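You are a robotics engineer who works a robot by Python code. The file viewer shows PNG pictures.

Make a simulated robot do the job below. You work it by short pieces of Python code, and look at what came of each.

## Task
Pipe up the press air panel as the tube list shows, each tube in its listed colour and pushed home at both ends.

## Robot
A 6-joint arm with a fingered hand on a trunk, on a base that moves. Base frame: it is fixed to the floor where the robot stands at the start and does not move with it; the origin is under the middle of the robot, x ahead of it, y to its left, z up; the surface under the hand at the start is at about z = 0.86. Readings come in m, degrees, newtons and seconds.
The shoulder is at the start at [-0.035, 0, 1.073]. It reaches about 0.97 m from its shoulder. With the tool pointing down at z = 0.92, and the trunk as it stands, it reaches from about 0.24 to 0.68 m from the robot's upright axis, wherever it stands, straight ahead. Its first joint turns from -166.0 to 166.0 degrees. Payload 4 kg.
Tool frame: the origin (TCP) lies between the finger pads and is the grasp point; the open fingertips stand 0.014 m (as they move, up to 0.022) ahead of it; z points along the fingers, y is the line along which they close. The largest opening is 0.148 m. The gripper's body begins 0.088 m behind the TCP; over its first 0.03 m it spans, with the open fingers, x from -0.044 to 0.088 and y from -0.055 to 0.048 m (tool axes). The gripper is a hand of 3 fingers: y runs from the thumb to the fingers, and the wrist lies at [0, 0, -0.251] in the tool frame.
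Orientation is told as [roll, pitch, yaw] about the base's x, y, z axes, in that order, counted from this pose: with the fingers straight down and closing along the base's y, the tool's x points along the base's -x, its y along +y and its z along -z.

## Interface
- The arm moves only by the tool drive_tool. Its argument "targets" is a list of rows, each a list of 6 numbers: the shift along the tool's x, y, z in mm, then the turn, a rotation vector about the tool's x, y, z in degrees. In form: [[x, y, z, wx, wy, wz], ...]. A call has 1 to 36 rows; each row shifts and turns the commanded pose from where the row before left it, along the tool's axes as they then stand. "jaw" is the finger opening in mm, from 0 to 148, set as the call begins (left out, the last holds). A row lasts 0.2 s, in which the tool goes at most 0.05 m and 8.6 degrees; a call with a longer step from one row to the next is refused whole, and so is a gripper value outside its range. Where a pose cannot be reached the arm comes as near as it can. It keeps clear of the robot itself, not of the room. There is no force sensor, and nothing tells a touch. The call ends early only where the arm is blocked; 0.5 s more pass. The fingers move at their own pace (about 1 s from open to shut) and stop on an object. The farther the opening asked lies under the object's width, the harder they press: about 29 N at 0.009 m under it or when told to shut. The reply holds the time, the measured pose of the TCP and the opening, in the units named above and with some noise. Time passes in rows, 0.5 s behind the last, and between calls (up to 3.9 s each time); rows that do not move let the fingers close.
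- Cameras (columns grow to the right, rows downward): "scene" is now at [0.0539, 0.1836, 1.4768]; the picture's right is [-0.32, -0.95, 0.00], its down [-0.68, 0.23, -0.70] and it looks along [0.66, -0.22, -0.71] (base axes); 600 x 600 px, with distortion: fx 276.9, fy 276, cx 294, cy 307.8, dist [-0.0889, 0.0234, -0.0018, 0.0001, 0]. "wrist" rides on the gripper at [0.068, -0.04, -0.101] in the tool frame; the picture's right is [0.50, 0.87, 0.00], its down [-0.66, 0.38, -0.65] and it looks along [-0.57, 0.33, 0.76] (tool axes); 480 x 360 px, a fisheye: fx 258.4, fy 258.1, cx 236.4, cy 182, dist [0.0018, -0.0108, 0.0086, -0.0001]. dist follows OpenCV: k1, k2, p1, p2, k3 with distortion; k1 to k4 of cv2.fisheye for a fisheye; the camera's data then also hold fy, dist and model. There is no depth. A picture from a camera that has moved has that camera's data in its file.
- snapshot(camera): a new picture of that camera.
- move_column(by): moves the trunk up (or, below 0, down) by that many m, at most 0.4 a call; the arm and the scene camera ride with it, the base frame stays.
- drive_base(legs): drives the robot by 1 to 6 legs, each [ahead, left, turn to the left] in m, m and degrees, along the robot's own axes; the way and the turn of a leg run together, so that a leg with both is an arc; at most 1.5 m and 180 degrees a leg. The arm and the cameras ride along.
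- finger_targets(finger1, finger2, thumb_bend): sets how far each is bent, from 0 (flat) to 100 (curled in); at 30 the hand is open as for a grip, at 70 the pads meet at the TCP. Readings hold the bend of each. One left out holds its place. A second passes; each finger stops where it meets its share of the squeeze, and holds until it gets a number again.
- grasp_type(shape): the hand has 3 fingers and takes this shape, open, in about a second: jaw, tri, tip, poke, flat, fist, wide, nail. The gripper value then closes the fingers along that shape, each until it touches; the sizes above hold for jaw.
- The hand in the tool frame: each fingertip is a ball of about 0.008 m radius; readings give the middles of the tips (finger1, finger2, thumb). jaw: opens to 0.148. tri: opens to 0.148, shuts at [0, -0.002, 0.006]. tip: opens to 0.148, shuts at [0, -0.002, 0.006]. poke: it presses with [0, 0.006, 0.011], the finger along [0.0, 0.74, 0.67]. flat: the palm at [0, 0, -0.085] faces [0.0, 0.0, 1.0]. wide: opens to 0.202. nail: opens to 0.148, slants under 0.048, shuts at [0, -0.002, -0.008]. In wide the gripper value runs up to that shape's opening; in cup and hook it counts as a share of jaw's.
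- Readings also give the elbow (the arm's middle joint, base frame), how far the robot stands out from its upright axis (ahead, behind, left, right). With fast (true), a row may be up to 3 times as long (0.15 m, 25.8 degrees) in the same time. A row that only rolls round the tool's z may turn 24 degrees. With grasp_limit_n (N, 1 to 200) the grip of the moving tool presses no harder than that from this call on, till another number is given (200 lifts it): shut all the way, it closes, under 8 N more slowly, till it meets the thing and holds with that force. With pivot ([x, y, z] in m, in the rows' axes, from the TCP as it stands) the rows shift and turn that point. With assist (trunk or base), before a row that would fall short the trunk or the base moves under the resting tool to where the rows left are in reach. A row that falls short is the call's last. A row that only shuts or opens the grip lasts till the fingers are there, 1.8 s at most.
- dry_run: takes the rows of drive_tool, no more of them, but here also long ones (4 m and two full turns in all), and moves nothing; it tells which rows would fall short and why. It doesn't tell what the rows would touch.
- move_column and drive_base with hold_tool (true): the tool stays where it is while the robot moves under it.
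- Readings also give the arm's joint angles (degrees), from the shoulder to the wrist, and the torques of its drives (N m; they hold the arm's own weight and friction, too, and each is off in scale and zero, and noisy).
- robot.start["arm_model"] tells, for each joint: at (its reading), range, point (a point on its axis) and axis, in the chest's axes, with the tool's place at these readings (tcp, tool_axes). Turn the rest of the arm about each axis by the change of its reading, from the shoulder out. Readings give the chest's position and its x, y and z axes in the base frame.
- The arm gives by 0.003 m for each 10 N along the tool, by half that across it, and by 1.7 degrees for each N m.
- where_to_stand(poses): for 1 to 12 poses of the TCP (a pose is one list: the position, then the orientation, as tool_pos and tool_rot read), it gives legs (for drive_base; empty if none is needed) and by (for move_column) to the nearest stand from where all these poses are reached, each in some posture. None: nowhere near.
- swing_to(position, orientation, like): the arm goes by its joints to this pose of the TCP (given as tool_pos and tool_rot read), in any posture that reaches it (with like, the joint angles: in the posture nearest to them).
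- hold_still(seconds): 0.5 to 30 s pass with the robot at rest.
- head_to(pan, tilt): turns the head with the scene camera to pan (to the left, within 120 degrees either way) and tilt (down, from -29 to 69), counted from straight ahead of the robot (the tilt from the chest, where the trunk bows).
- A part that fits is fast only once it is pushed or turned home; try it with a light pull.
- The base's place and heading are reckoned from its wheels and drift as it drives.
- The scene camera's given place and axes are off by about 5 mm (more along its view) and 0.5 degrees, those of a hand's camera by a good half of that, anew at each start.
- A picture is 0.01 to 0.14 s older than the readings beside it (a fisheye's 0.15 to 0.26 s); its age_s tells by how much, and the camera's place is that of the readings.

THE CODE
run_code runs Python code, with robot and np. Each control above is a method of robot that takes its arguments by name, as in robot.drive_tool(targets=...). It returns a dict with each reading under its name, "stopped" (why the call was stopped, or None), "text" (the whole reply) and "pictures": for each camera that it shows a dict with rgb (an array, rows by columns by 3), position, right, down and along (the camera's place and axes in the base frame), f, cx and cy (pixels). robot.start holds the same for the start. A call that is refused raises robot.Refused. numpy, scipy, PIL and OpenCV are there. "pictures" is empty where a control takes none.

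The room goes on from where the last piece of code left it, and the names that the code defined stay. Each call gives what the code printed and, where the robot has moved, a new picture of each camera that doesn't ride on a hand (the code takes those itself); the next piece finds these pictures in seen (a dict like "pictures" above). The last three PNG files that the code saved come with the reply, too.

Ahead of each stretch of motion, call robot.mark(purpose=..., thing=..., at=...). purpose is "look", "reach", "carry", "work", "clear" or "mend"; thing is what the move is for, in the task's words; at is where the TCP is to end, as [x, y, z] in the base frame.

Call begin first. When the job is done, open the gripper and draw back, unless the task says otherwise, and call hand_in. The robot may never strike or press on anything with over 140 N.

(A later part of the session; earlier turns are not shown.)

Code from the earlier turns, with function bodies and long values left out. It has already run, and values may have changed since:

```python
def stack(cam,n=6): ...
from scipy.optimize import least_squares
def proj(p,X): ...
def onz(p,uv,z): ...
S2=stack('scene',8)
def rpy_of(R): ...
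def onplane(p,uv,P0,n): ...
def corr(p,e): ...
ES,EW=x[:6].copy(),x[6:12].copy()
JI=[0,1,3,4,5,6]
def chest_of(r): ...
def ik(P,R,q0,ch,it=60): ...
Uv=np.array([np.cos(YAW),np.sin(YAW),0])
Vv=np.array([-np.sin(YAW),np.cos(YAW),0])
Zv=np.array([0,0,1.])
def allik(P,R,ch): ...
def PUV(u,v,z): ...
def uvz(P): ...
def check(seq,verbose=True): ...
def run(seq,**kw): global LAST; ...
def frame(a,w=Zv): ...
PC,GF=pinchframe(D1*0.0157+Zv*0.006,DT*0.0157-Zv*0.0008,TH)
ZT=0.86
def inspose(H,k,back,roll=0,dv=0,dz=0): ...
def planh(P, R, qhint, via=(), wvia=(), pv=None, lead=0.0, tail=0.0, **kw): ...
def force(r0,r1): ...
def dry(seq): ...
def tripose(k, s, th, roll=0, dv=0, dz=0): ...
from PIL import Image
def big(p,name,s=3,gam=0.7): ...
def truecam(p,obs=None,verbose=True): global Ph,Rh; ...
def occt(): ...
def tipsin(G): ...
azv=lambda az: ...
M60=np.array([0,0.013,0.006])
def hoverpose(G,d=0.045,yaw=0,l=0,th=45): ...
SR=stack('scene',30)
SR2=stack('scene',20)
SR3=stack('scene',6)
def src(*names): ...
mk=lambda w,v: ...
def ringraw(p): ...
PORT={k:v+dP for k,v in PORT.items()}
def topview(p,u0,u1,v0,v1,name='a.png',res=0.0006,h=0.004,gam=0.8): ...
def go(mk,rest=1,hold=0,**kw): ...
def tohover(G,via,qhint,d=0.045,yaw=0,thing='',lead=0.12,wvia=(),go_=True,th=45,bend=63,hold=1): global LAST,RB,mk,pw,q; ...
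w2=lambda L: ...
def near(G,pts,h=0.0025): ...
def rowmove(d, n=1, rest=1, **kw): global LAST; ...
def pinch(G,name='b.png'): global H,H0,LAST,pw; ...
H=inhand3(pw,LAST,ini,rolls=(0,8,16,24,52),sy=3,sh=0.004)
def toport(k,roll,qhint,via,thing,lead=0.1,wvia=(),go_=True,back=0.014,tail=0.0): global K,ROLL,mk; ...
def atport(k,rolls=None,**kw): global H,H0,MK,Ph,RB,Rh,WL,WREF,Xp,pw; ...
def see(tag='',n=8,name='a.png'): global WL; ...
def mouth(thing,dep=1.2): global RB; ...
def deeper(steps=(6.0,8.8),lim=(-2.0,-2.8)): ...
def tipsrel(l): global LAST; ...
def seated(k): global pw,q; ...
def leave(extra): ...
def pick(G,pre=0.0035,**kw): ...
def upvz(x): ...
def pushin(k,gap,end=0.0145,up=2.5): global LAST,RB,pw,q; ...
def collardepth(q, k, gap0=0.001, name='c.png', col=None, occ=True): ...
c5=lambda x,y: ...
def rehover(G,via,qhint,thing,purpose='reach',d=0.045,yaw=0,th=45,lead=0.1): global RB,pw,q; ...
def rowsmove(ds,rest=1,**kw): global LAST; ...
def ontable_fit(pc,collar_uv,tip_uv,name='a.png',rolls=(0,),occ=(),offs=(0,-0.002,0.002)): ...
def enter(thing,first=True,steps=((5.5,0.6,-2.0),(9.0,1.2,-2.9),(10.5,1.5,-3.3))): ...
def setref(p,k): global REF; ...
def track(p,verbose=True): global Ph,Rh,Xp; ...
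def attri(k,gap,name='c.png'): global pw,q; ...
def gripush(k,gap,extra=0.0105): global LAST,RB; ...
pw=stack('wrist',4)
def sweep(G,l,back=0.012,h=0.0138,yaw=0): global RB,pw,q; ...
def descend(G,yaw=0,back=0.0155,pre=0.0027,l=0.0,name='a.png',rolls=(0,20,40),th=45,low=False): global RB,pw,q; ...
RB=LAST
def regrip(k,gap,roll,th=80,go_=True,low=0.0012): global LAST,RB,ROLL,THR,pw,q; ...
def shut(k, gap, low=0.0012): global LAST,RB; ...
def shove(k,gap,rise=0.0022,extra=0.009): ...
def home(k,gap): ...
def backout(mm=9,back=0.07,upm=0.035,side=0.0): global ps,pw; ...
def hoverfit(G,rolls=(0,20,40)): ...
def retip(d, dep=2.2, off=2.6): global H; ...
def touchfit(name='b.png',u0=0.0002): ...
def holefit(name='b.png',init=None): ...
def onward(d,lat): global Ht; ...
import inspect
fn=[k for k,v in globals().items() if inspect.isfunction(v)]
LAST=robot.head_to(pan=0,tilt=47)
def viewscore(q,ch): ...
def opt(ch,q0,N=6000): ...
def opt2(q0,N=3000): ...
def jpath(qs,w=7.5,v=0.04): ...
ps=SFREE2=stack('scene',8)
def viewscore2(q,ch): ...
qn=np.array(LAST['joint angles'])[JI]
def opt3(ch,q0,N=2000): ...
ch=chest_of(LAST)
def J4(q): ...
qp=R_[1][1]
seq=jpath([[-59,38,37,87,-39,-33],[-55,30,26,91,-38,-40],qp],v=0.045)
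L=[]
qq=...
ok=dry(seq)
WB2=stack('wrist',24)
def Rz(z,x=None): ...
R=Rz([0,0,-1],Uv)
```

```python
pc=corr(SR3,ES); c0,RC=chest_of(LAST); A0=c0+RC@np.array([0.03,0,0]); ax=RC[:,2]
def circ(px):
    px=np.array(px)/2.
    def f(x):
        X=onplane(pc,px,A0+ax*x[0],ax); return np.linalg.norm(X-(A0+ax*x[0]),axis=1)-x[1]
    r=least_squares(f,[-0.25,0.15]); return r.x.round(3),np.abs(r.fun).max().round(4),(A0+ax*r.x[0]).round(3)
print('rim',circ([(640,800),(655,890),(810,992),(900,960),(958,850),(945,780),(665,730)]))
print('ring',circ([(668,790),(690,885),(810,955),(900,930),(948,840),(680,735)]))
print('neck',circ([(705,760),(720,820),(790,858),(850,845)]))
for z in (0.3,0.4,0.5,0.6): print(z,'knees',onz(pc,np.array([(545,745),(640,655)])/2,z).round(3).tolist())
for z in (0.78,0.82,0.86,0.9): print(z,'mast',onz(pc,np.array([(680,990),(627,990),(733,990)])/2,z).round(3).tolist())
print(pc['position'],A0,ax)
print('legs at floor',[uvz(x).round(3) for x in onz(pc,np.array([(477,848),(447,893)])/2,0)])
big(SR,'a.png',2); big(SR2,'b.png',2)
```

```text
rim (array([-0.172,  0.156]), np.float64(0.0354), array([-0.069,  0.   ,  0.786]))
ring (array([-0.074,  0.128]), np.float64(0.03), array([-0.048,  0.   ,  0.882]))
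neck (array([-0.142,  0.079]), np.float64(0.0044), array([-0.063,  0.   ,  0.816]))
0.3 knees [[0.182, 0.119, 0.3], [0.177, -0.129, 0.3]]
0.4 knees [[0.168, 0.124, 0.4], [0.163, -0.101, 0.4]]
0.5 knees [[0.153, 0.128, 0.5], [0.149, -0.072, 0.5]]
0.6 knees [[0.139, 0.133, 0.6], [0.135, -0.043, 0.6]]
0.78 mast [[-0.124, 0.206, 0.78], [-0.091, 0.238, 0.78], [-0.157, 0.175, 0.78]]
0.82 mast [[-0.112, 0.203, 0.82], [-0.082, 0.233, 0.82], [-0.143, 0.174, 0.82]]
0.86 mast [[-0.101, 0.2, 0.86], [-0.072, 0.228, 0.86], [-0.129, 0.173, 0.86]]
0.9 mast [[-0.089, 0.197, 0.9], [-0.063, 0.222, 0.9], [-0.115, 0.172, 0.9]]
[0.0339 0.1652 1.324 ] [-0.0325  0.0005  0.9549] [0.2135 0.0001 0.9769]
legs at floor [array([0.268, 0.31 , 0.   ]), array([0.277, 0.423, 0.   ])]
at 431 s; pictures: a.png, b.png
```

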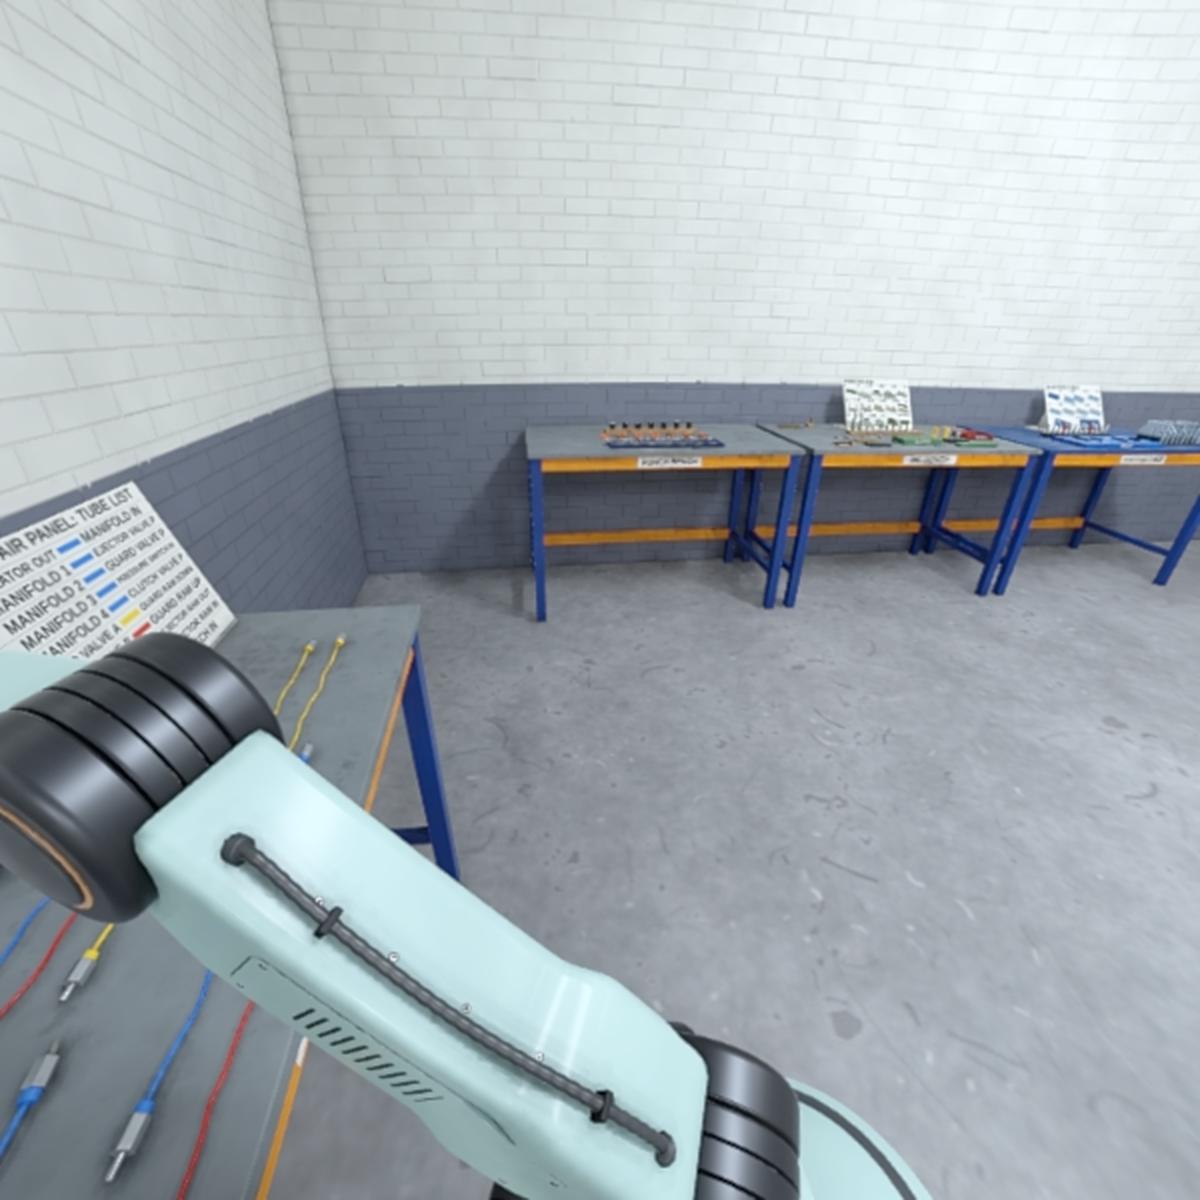

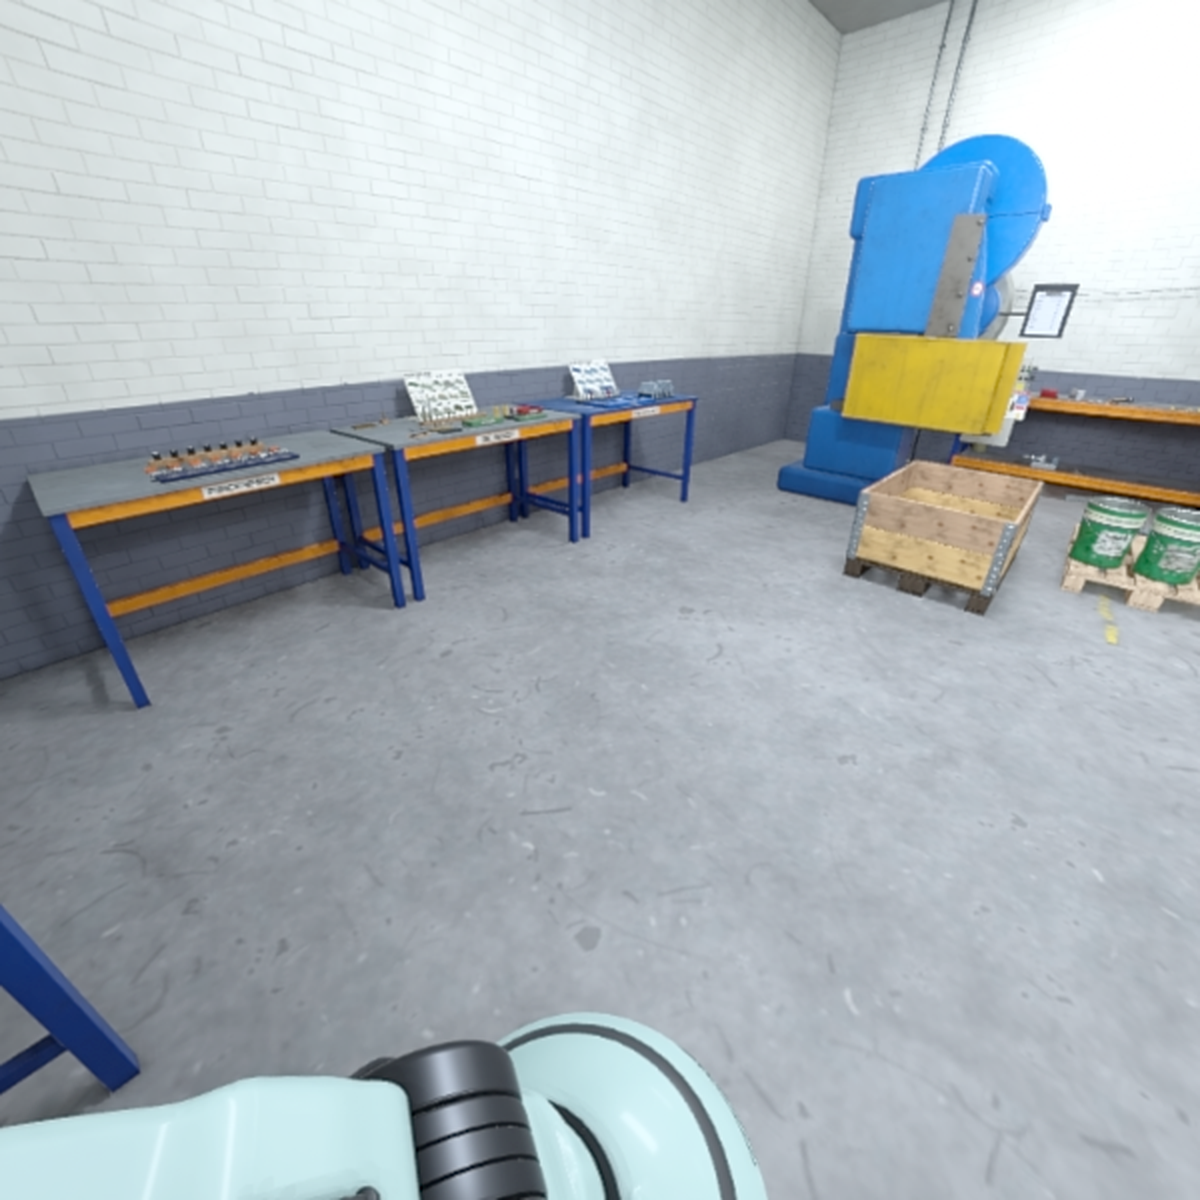

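```python
def zm(p,box,s):
    x0,y0,x1,y1=box; I=np.clip(p['rgb'][y0:y1,x0:x1],0,255).astype(float); I=(255*(I/255)**0.7).astype(np.uint8); return np.array(Image.fromarray(I).resize(((x1-x0)*s,(y1-y0)*s),Image.BICUBIC))
ps=stack('scene',8)
Image.fromarray(zm(SR3,(140,300,380,500),6)).save('a.png')
Image.fromarray(zm(S2,(200,350,440,550),6)).save('b.png')
Image.fromarray(zm(ps,(180,440,440,600),6)).save('c.png')
```

```text
at 431 s; pictures: a.png, b.png, c.png
```

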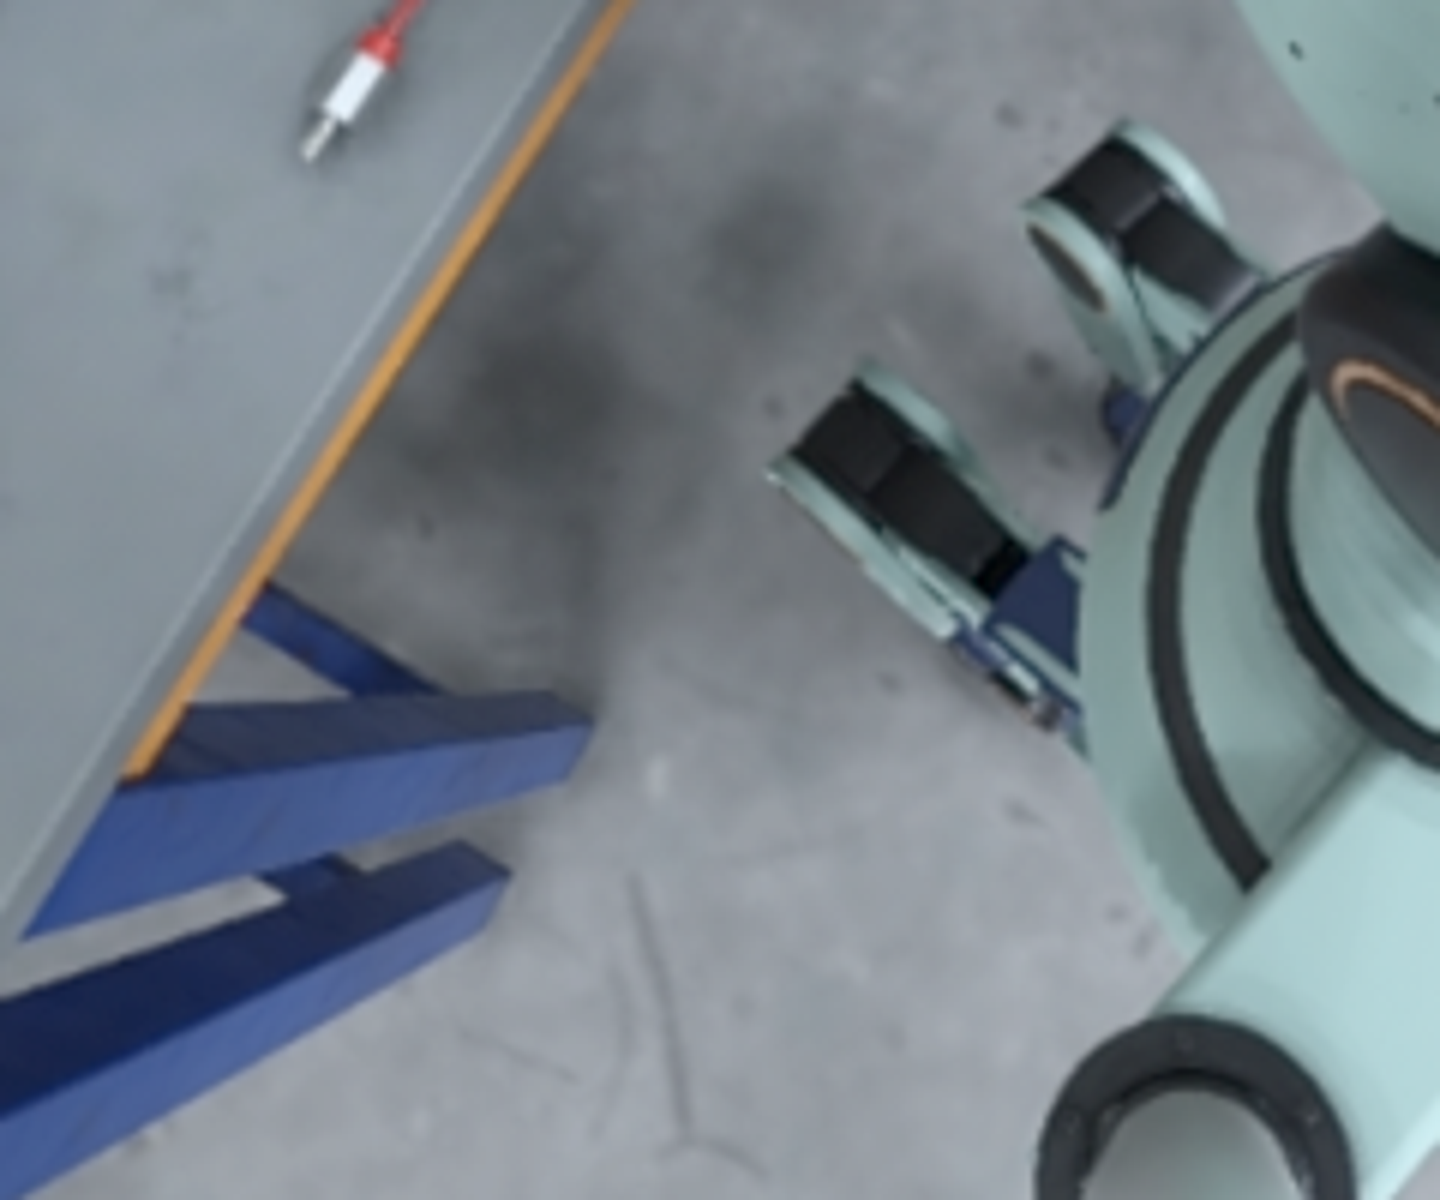

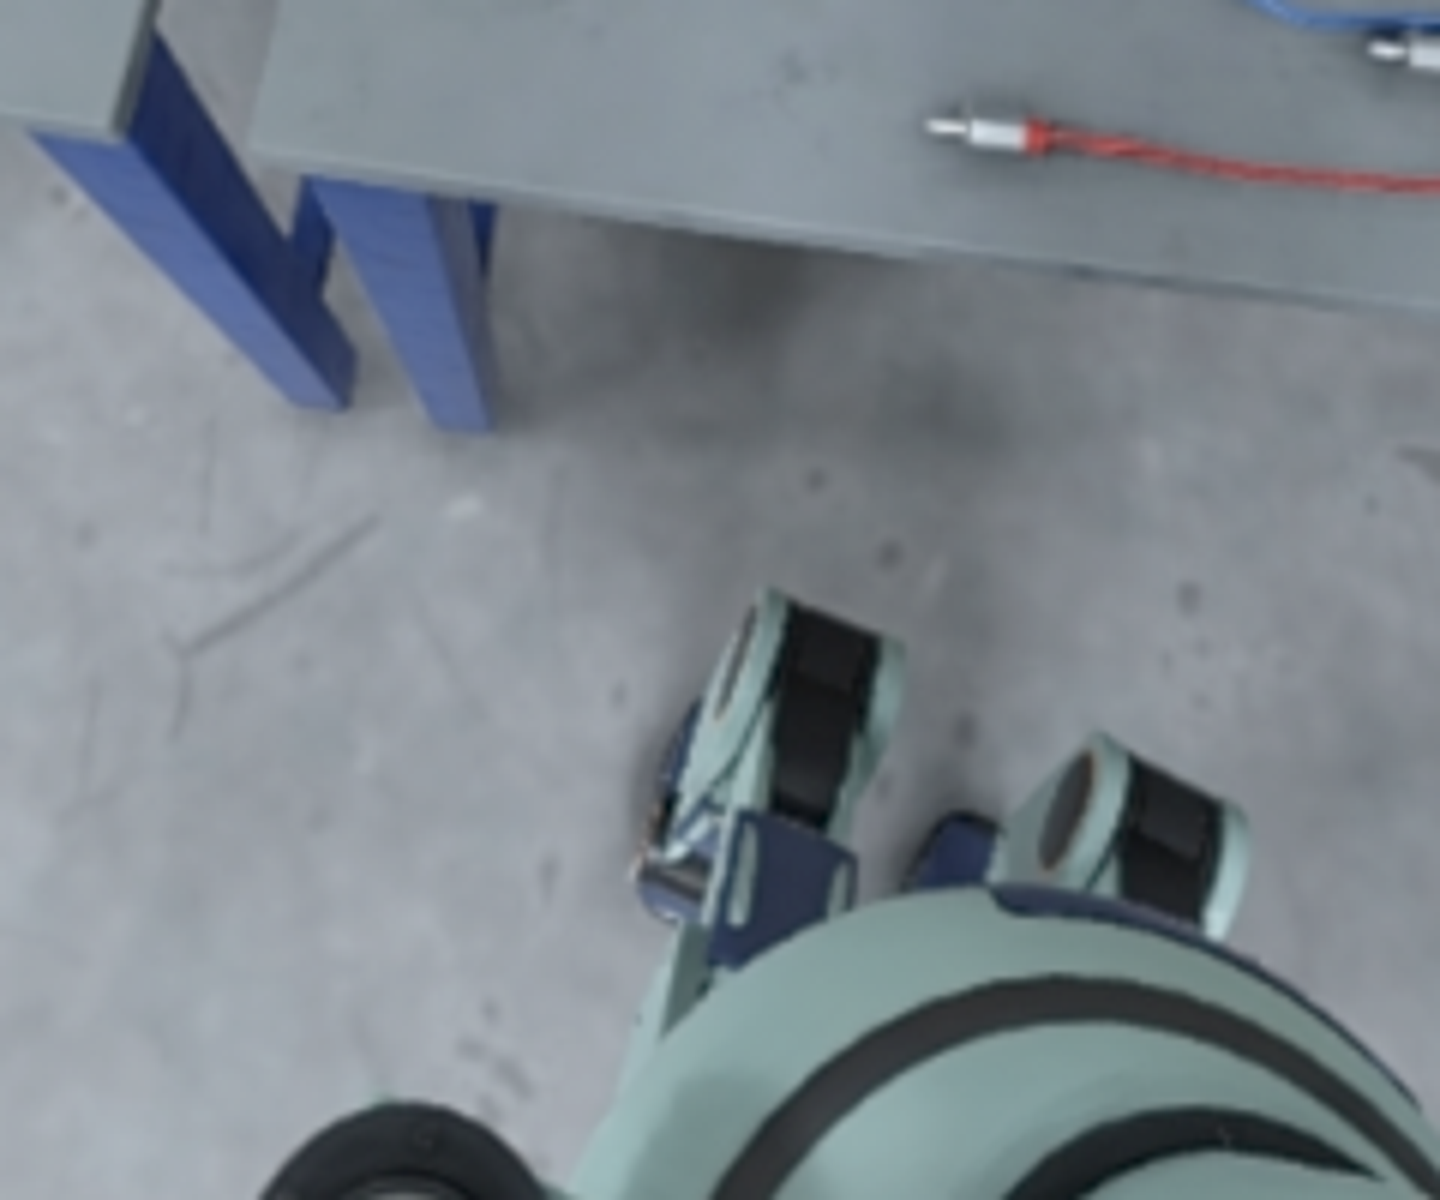

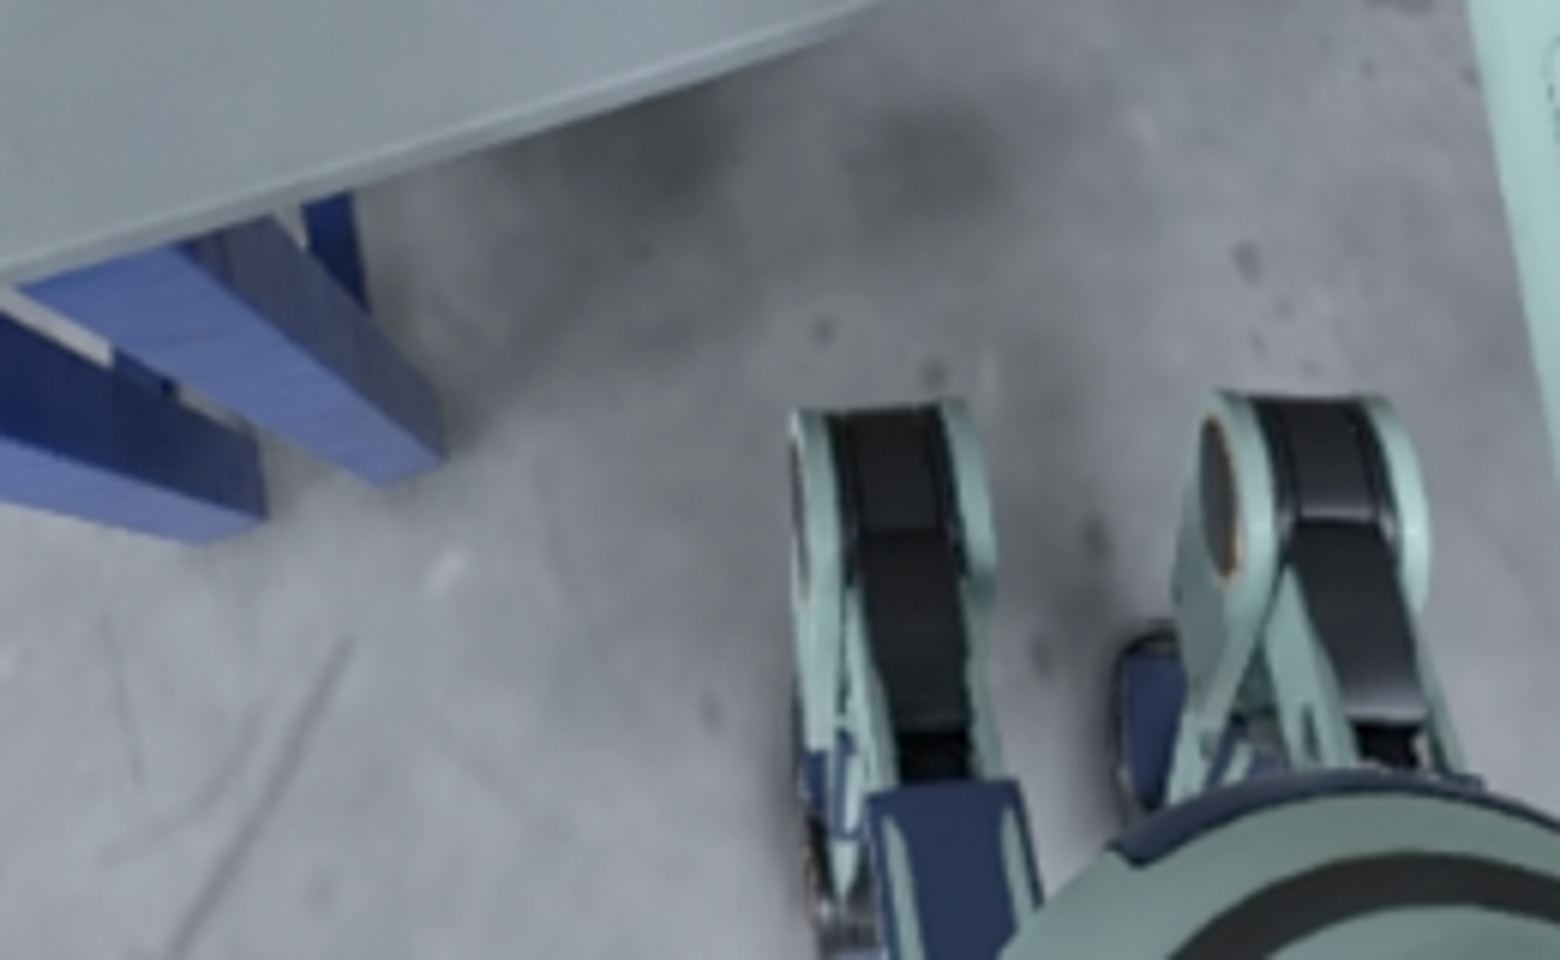

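```python
def px(L,x0,y0,s=6): return (np.array(L,float)+0.5)/s-0.5+[x0,y0]
def sym(p,a,b):
    pc=corr(p,ES); zs=np.linspace(0,0.8,161); e=[abs(onz(pc,[a],z)[0][1]+onz(pc,[b],z)[0][1]) for z in zs]; z=zs[np.argmin(e)]; return onz(pc,[a,b],z).round(3).tolist()
print('low trunk knees outer',sym(ps,*px([(795,405),(1385,395)],180,440)),'inner',sym(ps,*px([(960,398),(1215,392)],180,440)))
print('SR3 outer',sym(SR3,*px([(768,472),(1122,120)],140,300)),'inner',sym(SR3,*px([(868,360),(1025,205)],140,300)))
print('start trunk outer',sym(S2,*px([(768,588),(1243,805)],200,350)),'inner',sym(S2,*px([(905,640),(1100,732)],200,350)))
pc=corr(ps,ES); print('toe',onz(pc,px([(1150,628),(1112,690),(800,800)],180,440),0.02).round(3).tolist())
print('bench legs',[uvz(x).round(3) for x in onz(pc,px([(445,462),(383,487),(268,518),(200,545)],180,440),0)])
pc=corr(S2,ES); print('bench legs',[uvz(x).round(3) for x in onz(pc,px([(492,430),(437,428),(348,408),(295,405)],200,350),0)]); print('toe',onz(pc,px([(965,812),(635,870)],200,350),0.03).round(3).tolist())
# waist disc with a free centre
pc=corr(SR3,ES)
def circ2(P_):
    P_=np.array(P_)/2.
    def f(x):
        C=A0+ax*x[0]+RC[:,0]*x[2]; X=onplane(pc,P_,C,ax); return np.linalg.norm(X-C,axis=1)-x[1]
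    r=least_squares(f,[-0.25,0.15,0]); x=r.x; C=A0+ax*x[0]+RC[:,0]*x[2]; return x.round(3),np.abs(r.fun).max().round(4),'front',(C+RC[:,0]*x[1]).round(3),'back',(C-RC[:,0]*x[1]).round(3)
print('rim',circ2([(640,820),(648,770),(665,915),(810,992),(900,960),(958,850),(945,775),(680,712)]))
print('ring',circ2([(668,800),(695,890),(810,955),(900,930),(948,840),(690,725),(932,765)]))
print('neck',circ2([(705,760),(720,820),(790,858),(850,845),(712,732)]))
```

```text
low trunk knees outer [[0.175, 0.148, 0.37], [0.172, -0.149, 0.37]] inner [[0.177, 0.065, 0.365], [0.176, -0.064, 0.365]]
SR3 outer [[0.17, 0.148, 0.37], [0.171, -0.148, 0.37]] inner [[0.173, 0.065, 0.385], [0.173, -0.064, 0.385]]
start trunk outer [[0.131, 0.144, 0.39], [0.133, -0.144, 0.39]] inner [[0.138, 0.06, 0.385], [0.137, -0.06, 0.385]]
toe [[0.081, -0.093, 0.02], [0.051, -0.064, 0.02], [0.001, 0.133, 0.02]]
bench legs [array([0.274, 0.296, 0.   ]), array([0.272, 0.338, 0.   ]), array([0.276, 0.415, 0.   ]), array([0.273, 0.461, 0.   ])]
bench legs [array([0.278, 0.294, 0.   ]), array([0.273, 0.339, 0.   ]), array([0.278, 0.415, 0.   ]), array([0.273, 0.459, 0.   ])]
toe [[0.076, -0.082, 0.03], [-0.06, 0.127, 0.03]]
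rim (array([-0.265,  0.168, -0.033]), np.float64(0.0062), 'front', array([0.043, 0.   , 0.667]), 'back', array([-0.285,  0.   ,  0.739]))
ring (array([-0.206,  0.135, -0.031]), np.float64(0.0018), 'front', array([0.025, 0.   , 0.731]), 'back', array([-0.239,  0.   ,  0.789]))
neck (array([-0.151,  0.078, -0.003]), np.float64(0.0014), 'front', array([0.008, 0.   , 0.791]), 'back', array([-0.145,  0.   ,  0.824]))
at 431 s; pictures: none, as the robot has not moved
```

```python
ch=chest_of(LAST); qn=np.array(LAST['joint angles'])[JI]
G=ontable_fit(corr(SFREE2,ES),proj(corr(SFREE2,ES),PUV(0.352,-0.487,ZT+0.007))[0],proj(corr(SFREE2,ES),PUV(0.353,-0.527,ZT+0.007))[0],rolls=(0,30),offs=(0,))
print(uvz(G['O']),np.degrees(np.arctan2(G['a']@Vv,G['a']@Uv)))
print('pick',allik(*hoverpose(G),ch))
print('PS',allik(*inspose(H,'PS',0.014,0),ch),allik(*tripose('PS',0.038,80,0),ch))
print('GF',GF,'PC',PC,'M60',M60)
```

```text
O uvz [ 0.3511 -0.5058  0.8685] az -92.1 init az -88.6 roll 30 rms 5.4
[ 0.3511 -0.5058  0.8685] -92.0805275229892
pick [array([ 22.,  14., 103., -57.,  37., -82.]), array([ 22.,  14., 103., 123., -37.,  98.])]
PS [array([ 27.,  26.,  75.,  47.,  44., 113.]), array([  27.,   26.,   75., -133.,  -44.,  -67.])] [array([  32.,   30.,   96.,  -61.,  -59., -139.]), array([ 32.,  30.,  96., 119.,  59.,  41.])]
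GF [[ 0.     -1.      0.    ]
 [-0.7071 -0.     -0.7071]
 [ 0.7071  0.     -0.7071]] PC [0.    0.008 0.006] M60 [0.    0.013 0.006]
at 431 s; pictures: a.png
```

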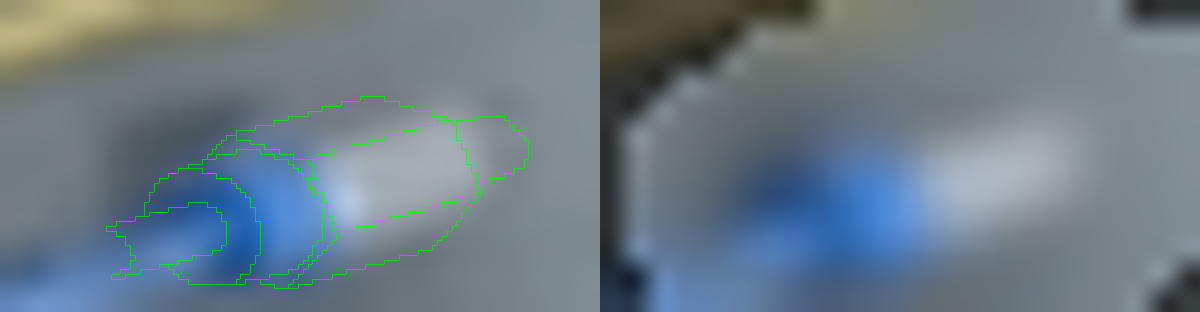

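```python
G=dict(O=G['O'],a=azv(-90),roll=30); qh=[22,14,103,123,-37,98]
VIA=[PUV(0.60,-0.10,1.385),PUV(0.46,-0.25,1.25),PUV(0.37,-0.42,1.0)]
P,R=hoverpose(G); seq=planh(P,R,np.array(qh,float),via=VIA,lead=0.1,w=7.5,v=0.045); check(seq); qq=qn.copy()
for P_,R_ in seq:
    qq,e=ik(P_,R_,qq,ch); print(uvz(P_).round(2),qq.round(),round(viewscore(qq,ch)[1],3))
print(dry(seq))
```

```text
rows 24 ok True ikerr 0.0 qend [ 23.  13. 104. 122. -35.  97.] min [-29. -17.  30. 119. -47. -49.] max [ 23.  24. 107. 122. -35.  97.] step [ 4.  8. 11.  0.  1.  8.] zmin 0.8951 umax 0.7319
[ 0.72 -0.05  1.39] [-29.  21.  35. 119. -47. -49.] 0.041
[ 0.69 -0.06  1.39] [-29.  14.  46. 119. -47. -49.] 0.043
[ 0.65 -0.07  1.39] [-28.   5.  57. 119. -47. -48.] 0.045
[ 0.61 -0.08  1.39] [-27.  -0.  64. 119. -46. -39.] 0.049
[ 0.59 -0.1   1.38] [-26.  -5.  70. 119. -46. -32.] 0.054
[ 0.56 -0.12  1.37] [-23.  -9.  76. 119. -45. -24.] 0.056
[ 0.54 -0.14  1.35] [-20. -12.  81. 120. -44. -16.] 0.06
[ 0.51 -0.17  1.33] [-17. -15.  87. 120. -44.  -9.] 0.063
[ 0.49 -0.2   1.31] [-13. -16.  91. 120. -43.  -1.] 0.075
[ 0.48 -0.22  1.28] [ -9. -17.  95. 120. -43.   6.] 0.091
[ 0.46 -0.24  1.26] [ -6. -17.  98. 120. -42.  13.] 0.104
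[ 0.45 -0.27  1.23] [ -2. -17. 100. 120. -41.  20.] 0.114
[ 0.44 -0.29  1.21] [  1. -16. 102. 121. -41.  27.] 0.124
[ 0.43 -0.31  1.18] [  4. -14. 104. 121. -40.  34.] 0.135
[ 0.42 -0.33  1.15] [  7. -12. 105. 121. -40.  40.] 0.145
[ 0.4  -0.35  1.12] [ 10. -10. 106. 121. -39.  47.] 0.156
[ 0.4  -0.37  1.09] [ 12.  -7. 107. 121. -39.  54.] 0.167
[ 0.39 -0.39  1.06] [ 15.  -4. 107. 121. -38.  61.] 0.174
[ 0.38 -0.41  1.03] [ 17.  -1. 107. 121. -37.  68.] 0.145
[ 0.37 -0.42  1.  ] [ 19.   3. 107. 121. -37.  75.] 0.117
[ 0.36 -0.44  0.97] [ 20.   6. 106. 122. -36.  82.] 0.09
[ 0.36 -0.45  0.94] [ 22.  10. 105. 122. -36.  89.] 0.062
[ 0.35 -0.46  0.92] [ 22.  12. 105. 122. -35.  95.] 0.041
[ 0.35 -0.46  0.91] [ 23.  13. 104. 122. -35.  97.] 0.034
True
at 431 s; pictures: scene
```

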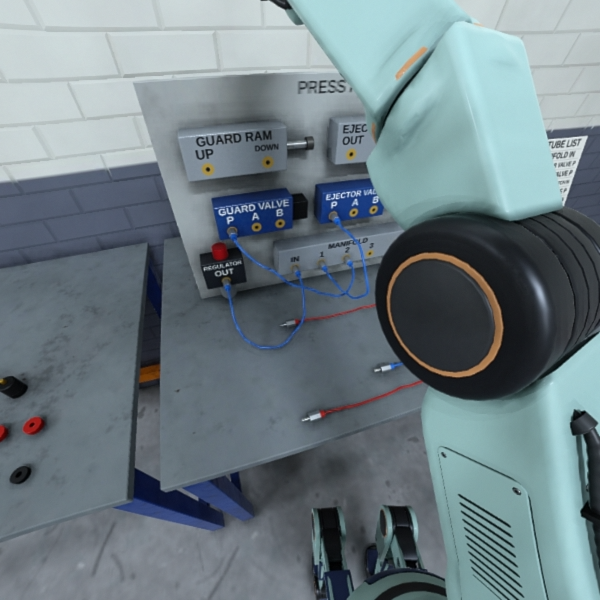

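```python
tohover(G,VIA,qh,lead=0.1,thing='blue tube for MANIFOLD 3 - PRESSURE SWITCH IN',hold=0); G=hoverfit(G)
```

```text
t 436.2 err mm [-0.1  2.1 -1.4] deg 0.23 q [22.4, 13.1, 0.0, 104.4, 122.2, -35.4, 96.5]
Traceback (most recent call last):
  File "code321", line 1, in <module>
    tohover(G,VIA,qh,lead=0.1,thing='blue tube for MANIFOLD 3 - PRESSURE SWITCH IN',hold=0); G=hoverfit(G)
    ~~~~~~~^^^^^^^^^^^^^^^^^^^^^^^^^^^^^^^^^^^^^^^^^^^^^^^^^^^^^^^^^^^^^^^^^^^^^^^^^^^^^^^^
  File "code205", line 19, in tohover
    pw=stack('wrist',8); big(pw,'w.png',2); q=truecam(pw)
                                              ~~~~~~~^^^^
  File "code99", line 3, in truecam
    pc=corr(p,EW); obs=rings(p) if obs is None else obs; ks=list(obs); q=pc
                       ~~~~~^^^
  File "code48", line 37, in rings
    f=find_ring2(pc,PORT[k],H if k==target else None,handcam(p) if k==target else None)
                    ~~~~^^^
KeyError: 'S0'
at 437 s; pictures: scene, w.png
```

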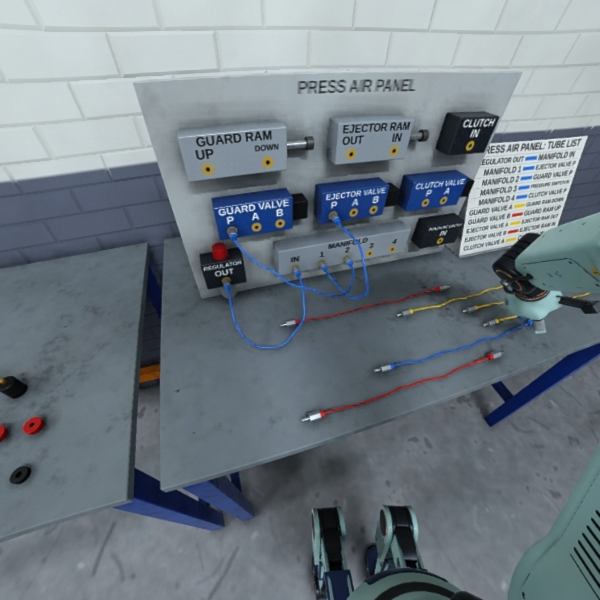

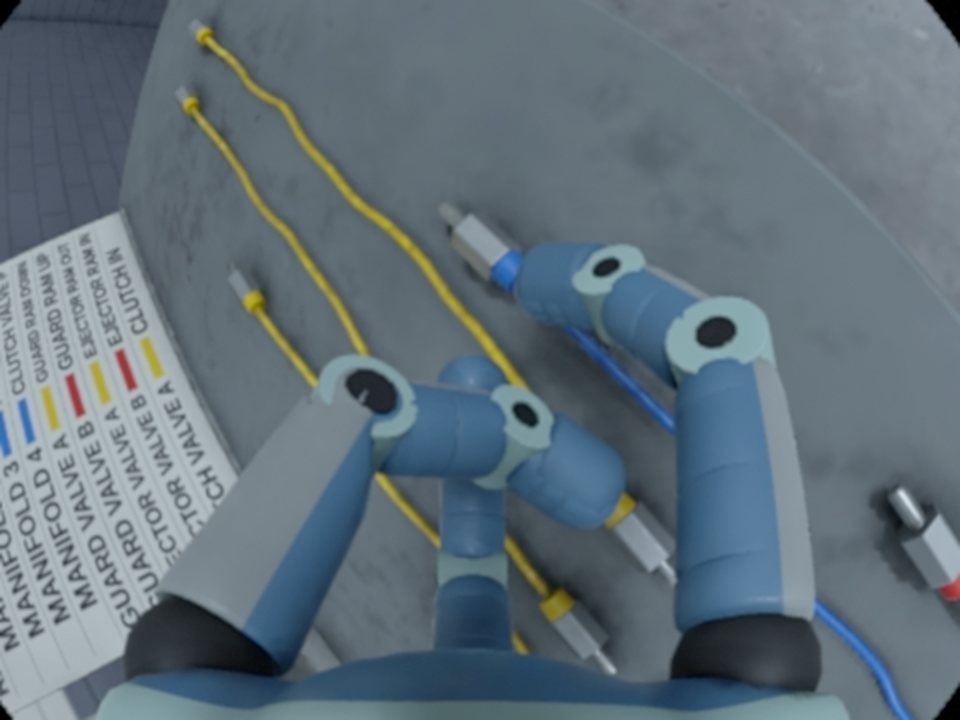

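```python
import dis, types
names=list(PORT)
mine={'ch','qn','hc','ST','MASK','rng','C_','R_','PP','RP','L','c0','RC','A0','ax','px','sym','zm','circ','Rz','opt','ims','p','I','pc','W_','p0','fn','q_','b','s','cl','c','ins','P','R','r','l','u','v','z','via','names','a','n','k','e','qq','poly','t','i','q0','ok','nm','qp','qh','GU_','GV_'}
def gl(co):
    o={i.argval for i in dis.get_instructions(co) if i.opname=='LOAD_GLOBAL'}
    for c_o in co.co_consts:
        if isinstance(c_o,types.CodeType): o|=gl(c_o)
    return o
for k_ in fn:
    f_=globals().get(k_)
    if inspect.isfunction(f_) and f_.__globals__ is globals():
        x_=gl(f_.__code__)&mine
        if x_: print(k_,x_)
print(names)
q=truecam(pw); G=hoverfit(G); near(G,[(420,262),(480,335),(520,385)])
```

```text
res {'names'}
detect {'names'}
BA {'names'}
rings {'names'}
setref {'names'}
ringraw {'names'}
['REG', 'MIN', 'M1', 'M2', 'M3', 'M4', 'PS', 'GP', 'GA', 'GB', 'EP', 'EA', 'EB', 'CP', 'CA', 'GU', 'GD', 'EO', 'EI', 'CI']
rings [] true-read uvz mm [-1.5  1.1 -1. ] deg 0.25
O uvz [ 0.3521 -0.5054  0.8686] az -88.6 init az -90.0 roll -26 rms 3.3
tips in plug frame (fwd,left,up) [[-49.5, -19.4, 32.6], [-48.0, 17.1, 32.8]] hand yaw vs plug -1.4
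neighbour in plug frame (fwd,left) mm [[14.0, 27.0], [-25.0, 29.0], [-49.0, 31.0]]
at 437 s; pictures: a.png
```

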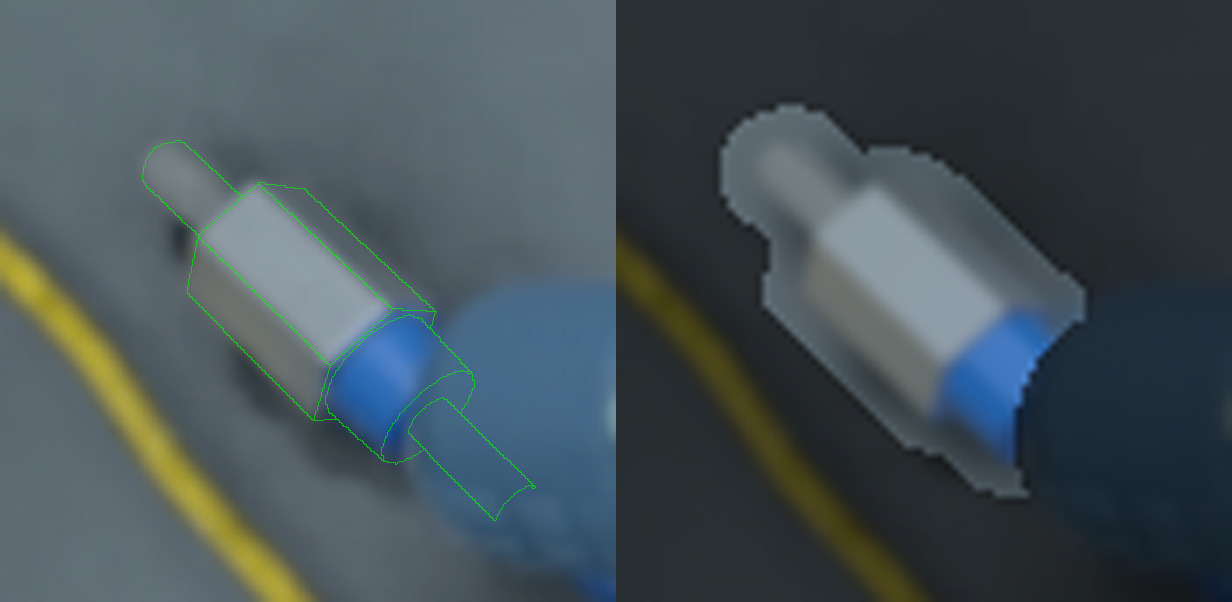

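```python
G=pick(G,pre=0.003)
```

```text
t 439.5 err mm [ 1.2 -0.8  0.8] deg 0.2 q [25.4, 18.6, 0.0, 102.2, 117.8, -30.3, 99.1]
bench force [-0.8  1.2  0.3]
rings [] true-read uvz mm [-2.6  1.4 -0.4] deg 0.25
O uvz [ 0.3516 -0.5071  0.8683] az -88.5 init az -88.1 roll -32 rms 3.7
tips in plug frame (fwd,left,up) [[-17.6, -17.0, -0.2], [-17.0, 18.2, -0.1]] hand yaw vs plug -0.3
NOT CLOSED
at 440 s; pictures: scene, a.png
```

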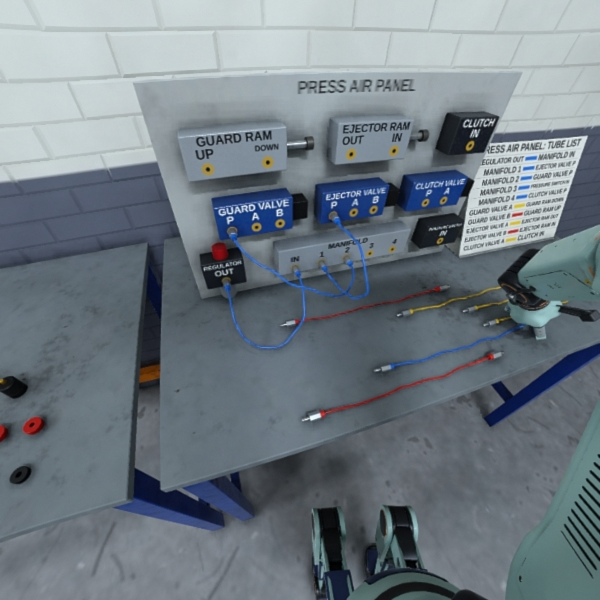

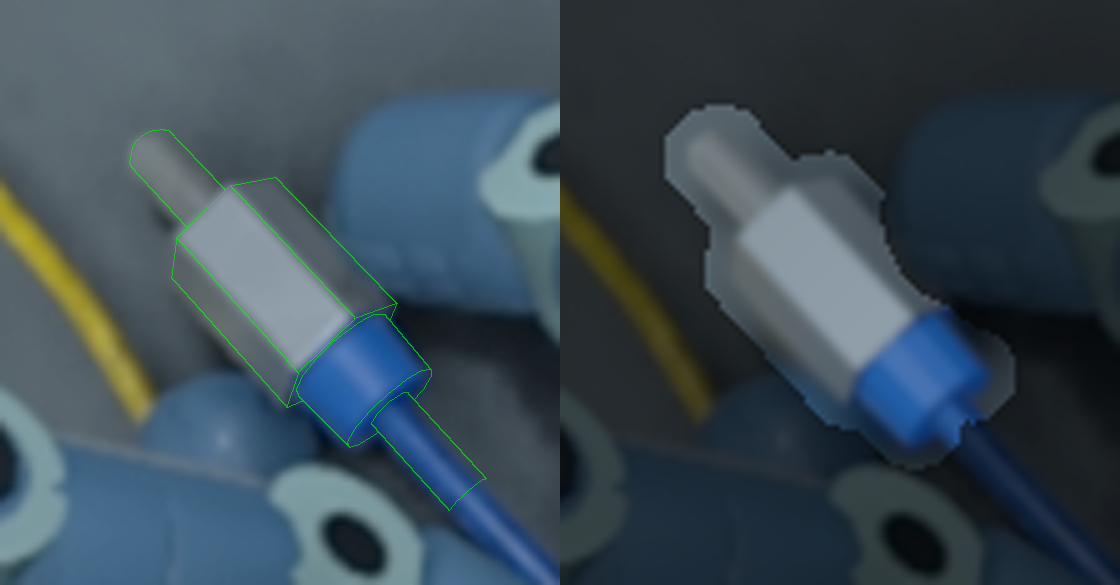

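```python
rowmove(G['a']*0.0016-Zv*0.0026-frame(G['a'])[:,1]*0.0005,rest=1); f=force(RB,LAST); print(f)
pw=stack('wrist',8); q=truecam(pw); G=ontable_fit(q,proj(q,G['O']-G['a']*0.026)[0],proj(q,G['O']+G['a']*0.014)[0],occ=occt(),rolls=(G['roll'],)); t=tipsin(G); c=t[:2].mean(0)
if abs(c[1])<1.8 and -18<c[0]<-13.5 and -12<f[2]<-4: pinch(G)
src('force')
```

```text
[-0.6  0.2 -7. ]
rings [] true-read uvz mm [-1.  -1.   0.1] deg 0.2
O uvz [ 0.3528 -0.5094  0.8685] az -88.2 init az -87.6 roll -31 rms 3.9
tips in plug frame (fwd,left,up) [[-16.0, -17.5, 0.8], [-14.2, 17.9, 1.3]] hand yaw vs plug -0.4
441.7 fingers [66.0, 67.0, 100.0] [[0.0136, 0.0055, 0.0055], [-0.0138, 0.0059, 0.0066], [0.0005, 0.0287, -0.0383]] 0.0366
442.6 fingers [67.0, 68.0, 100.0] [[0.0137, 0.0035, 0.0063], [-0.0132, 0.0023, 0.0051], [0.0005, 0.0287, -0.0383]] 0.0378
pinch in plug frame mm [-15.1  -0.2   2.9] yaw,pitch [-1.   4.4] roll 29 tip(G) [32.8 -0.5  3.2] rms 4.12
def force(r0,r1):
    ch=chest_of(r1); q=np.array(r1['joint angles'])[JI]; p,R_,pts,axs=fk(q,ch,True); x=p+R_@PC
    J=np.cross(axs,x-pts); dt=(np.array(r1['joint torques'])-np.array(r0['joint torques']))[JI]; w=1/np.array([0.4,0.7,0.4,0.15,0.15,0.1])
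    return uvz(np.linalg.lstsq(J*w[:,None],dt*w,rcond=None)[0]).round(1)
at 443 s; pictures: scene, a.png, b.png
```

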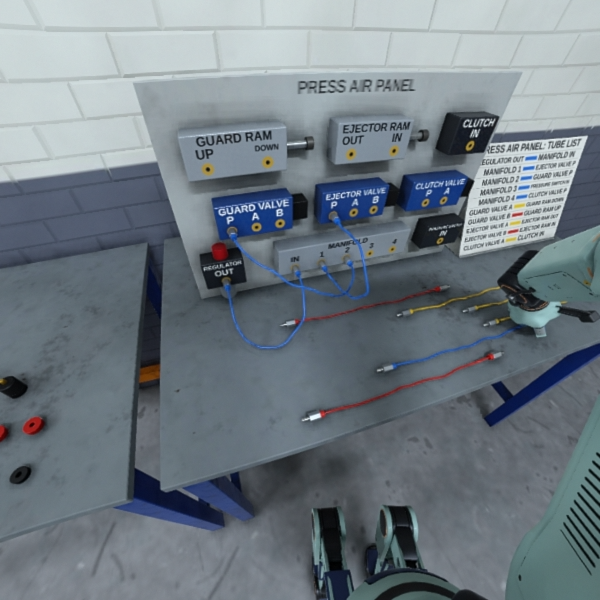

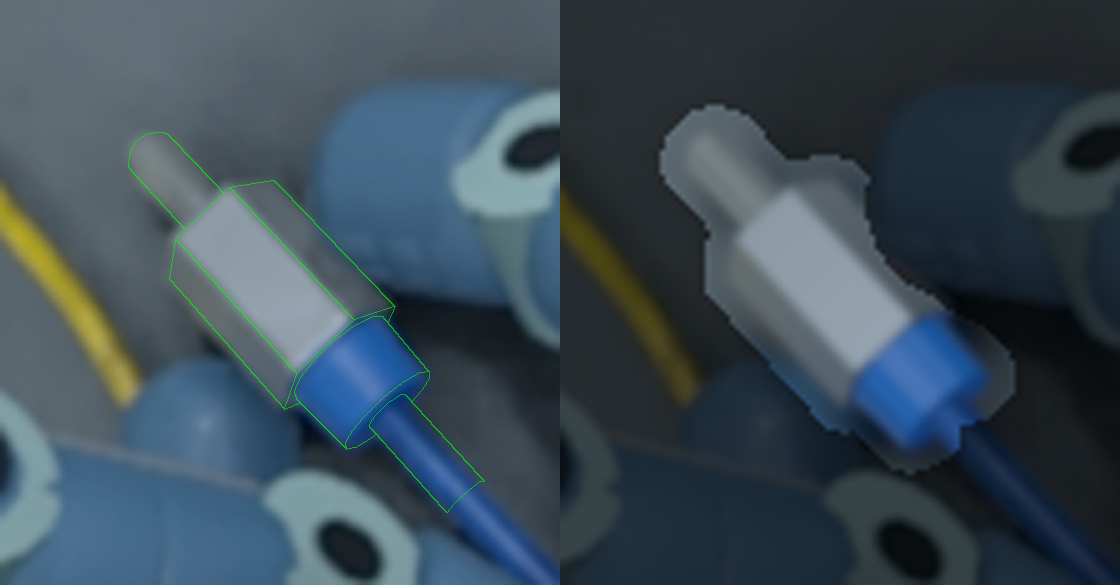

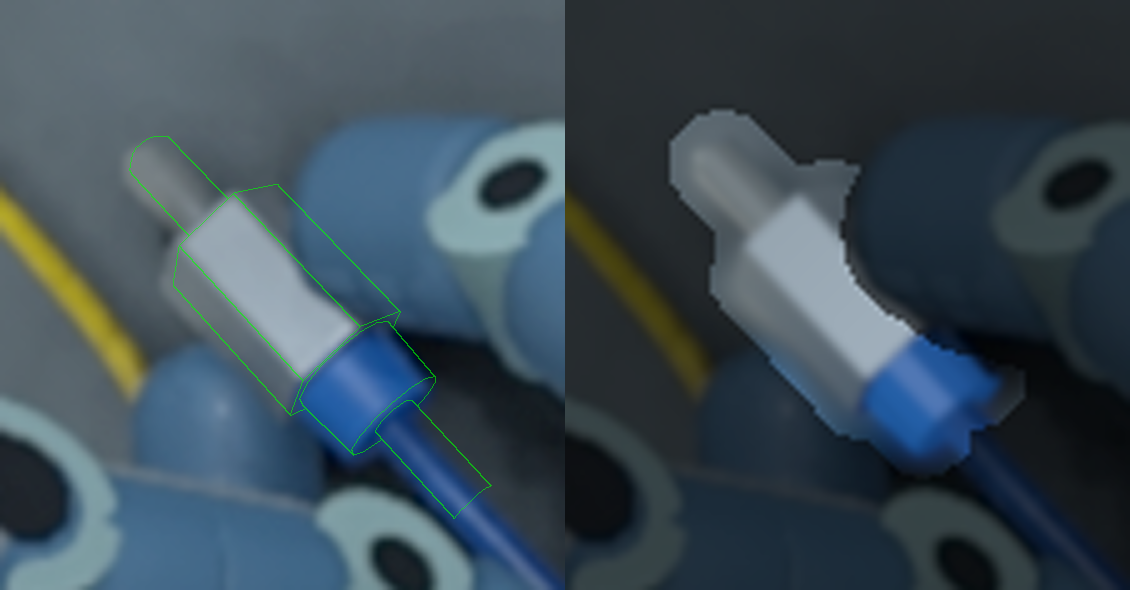

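```python
COL='blue'; VIA=[PUV(0.357,-0.485,0.905),PUV(0.44,-0.425,0.945),PUV(0.53,-0.39,0.945)]
toport('PS',0,[27,26,75,47,44,113],VIA,'',go_=False,lead=0.1,tail=0.08); seq=mk(7.5,0.04); print(dry(seq))
```

```text
[array([ 27.,  27.,  72.,  46.,  47., 111.]), array([  27.,   27.,   72., -134.,  -47.,  -69.])]
[ 0.354 -0.493  0.876] az -89 el 0 roll 1
[ 0.358 -0.483  0.909] az -80 el 3 roll 3
[ 0.384 -0.461  0.929] az -66 el 5 roll 4
[ 0.422 -0.436  0.943] az -52 el 6 roll 5
[ 0.458 -0.416  0.945] az -37 el 4 roll 5
[ 0.496 -0.399  0.945] az -23 el 2 roll 4
[ 0.532 -0.39   0.945] az -10 el -2 roll 2
[ 0.566 -0.387  0.943] az 1 el -5 roll 0
[ 0.574 -0.387  0.942] az 1 el -4 roll 0
rows 16 ok True ikerr 0.0 qend [ 27.  27.  72.  46.  47. 111.] min [ 26.   7.  72.  46. -30. 100.] max [ 30.  27. 112. 117.  47. 111.] step [1. 4. 7. 6. 7. 1.] zmin 0.8659 umax 0.5813
panel clearance mm 39.8 (15, 'f21')
True
at 443 s; pictures: scene
```

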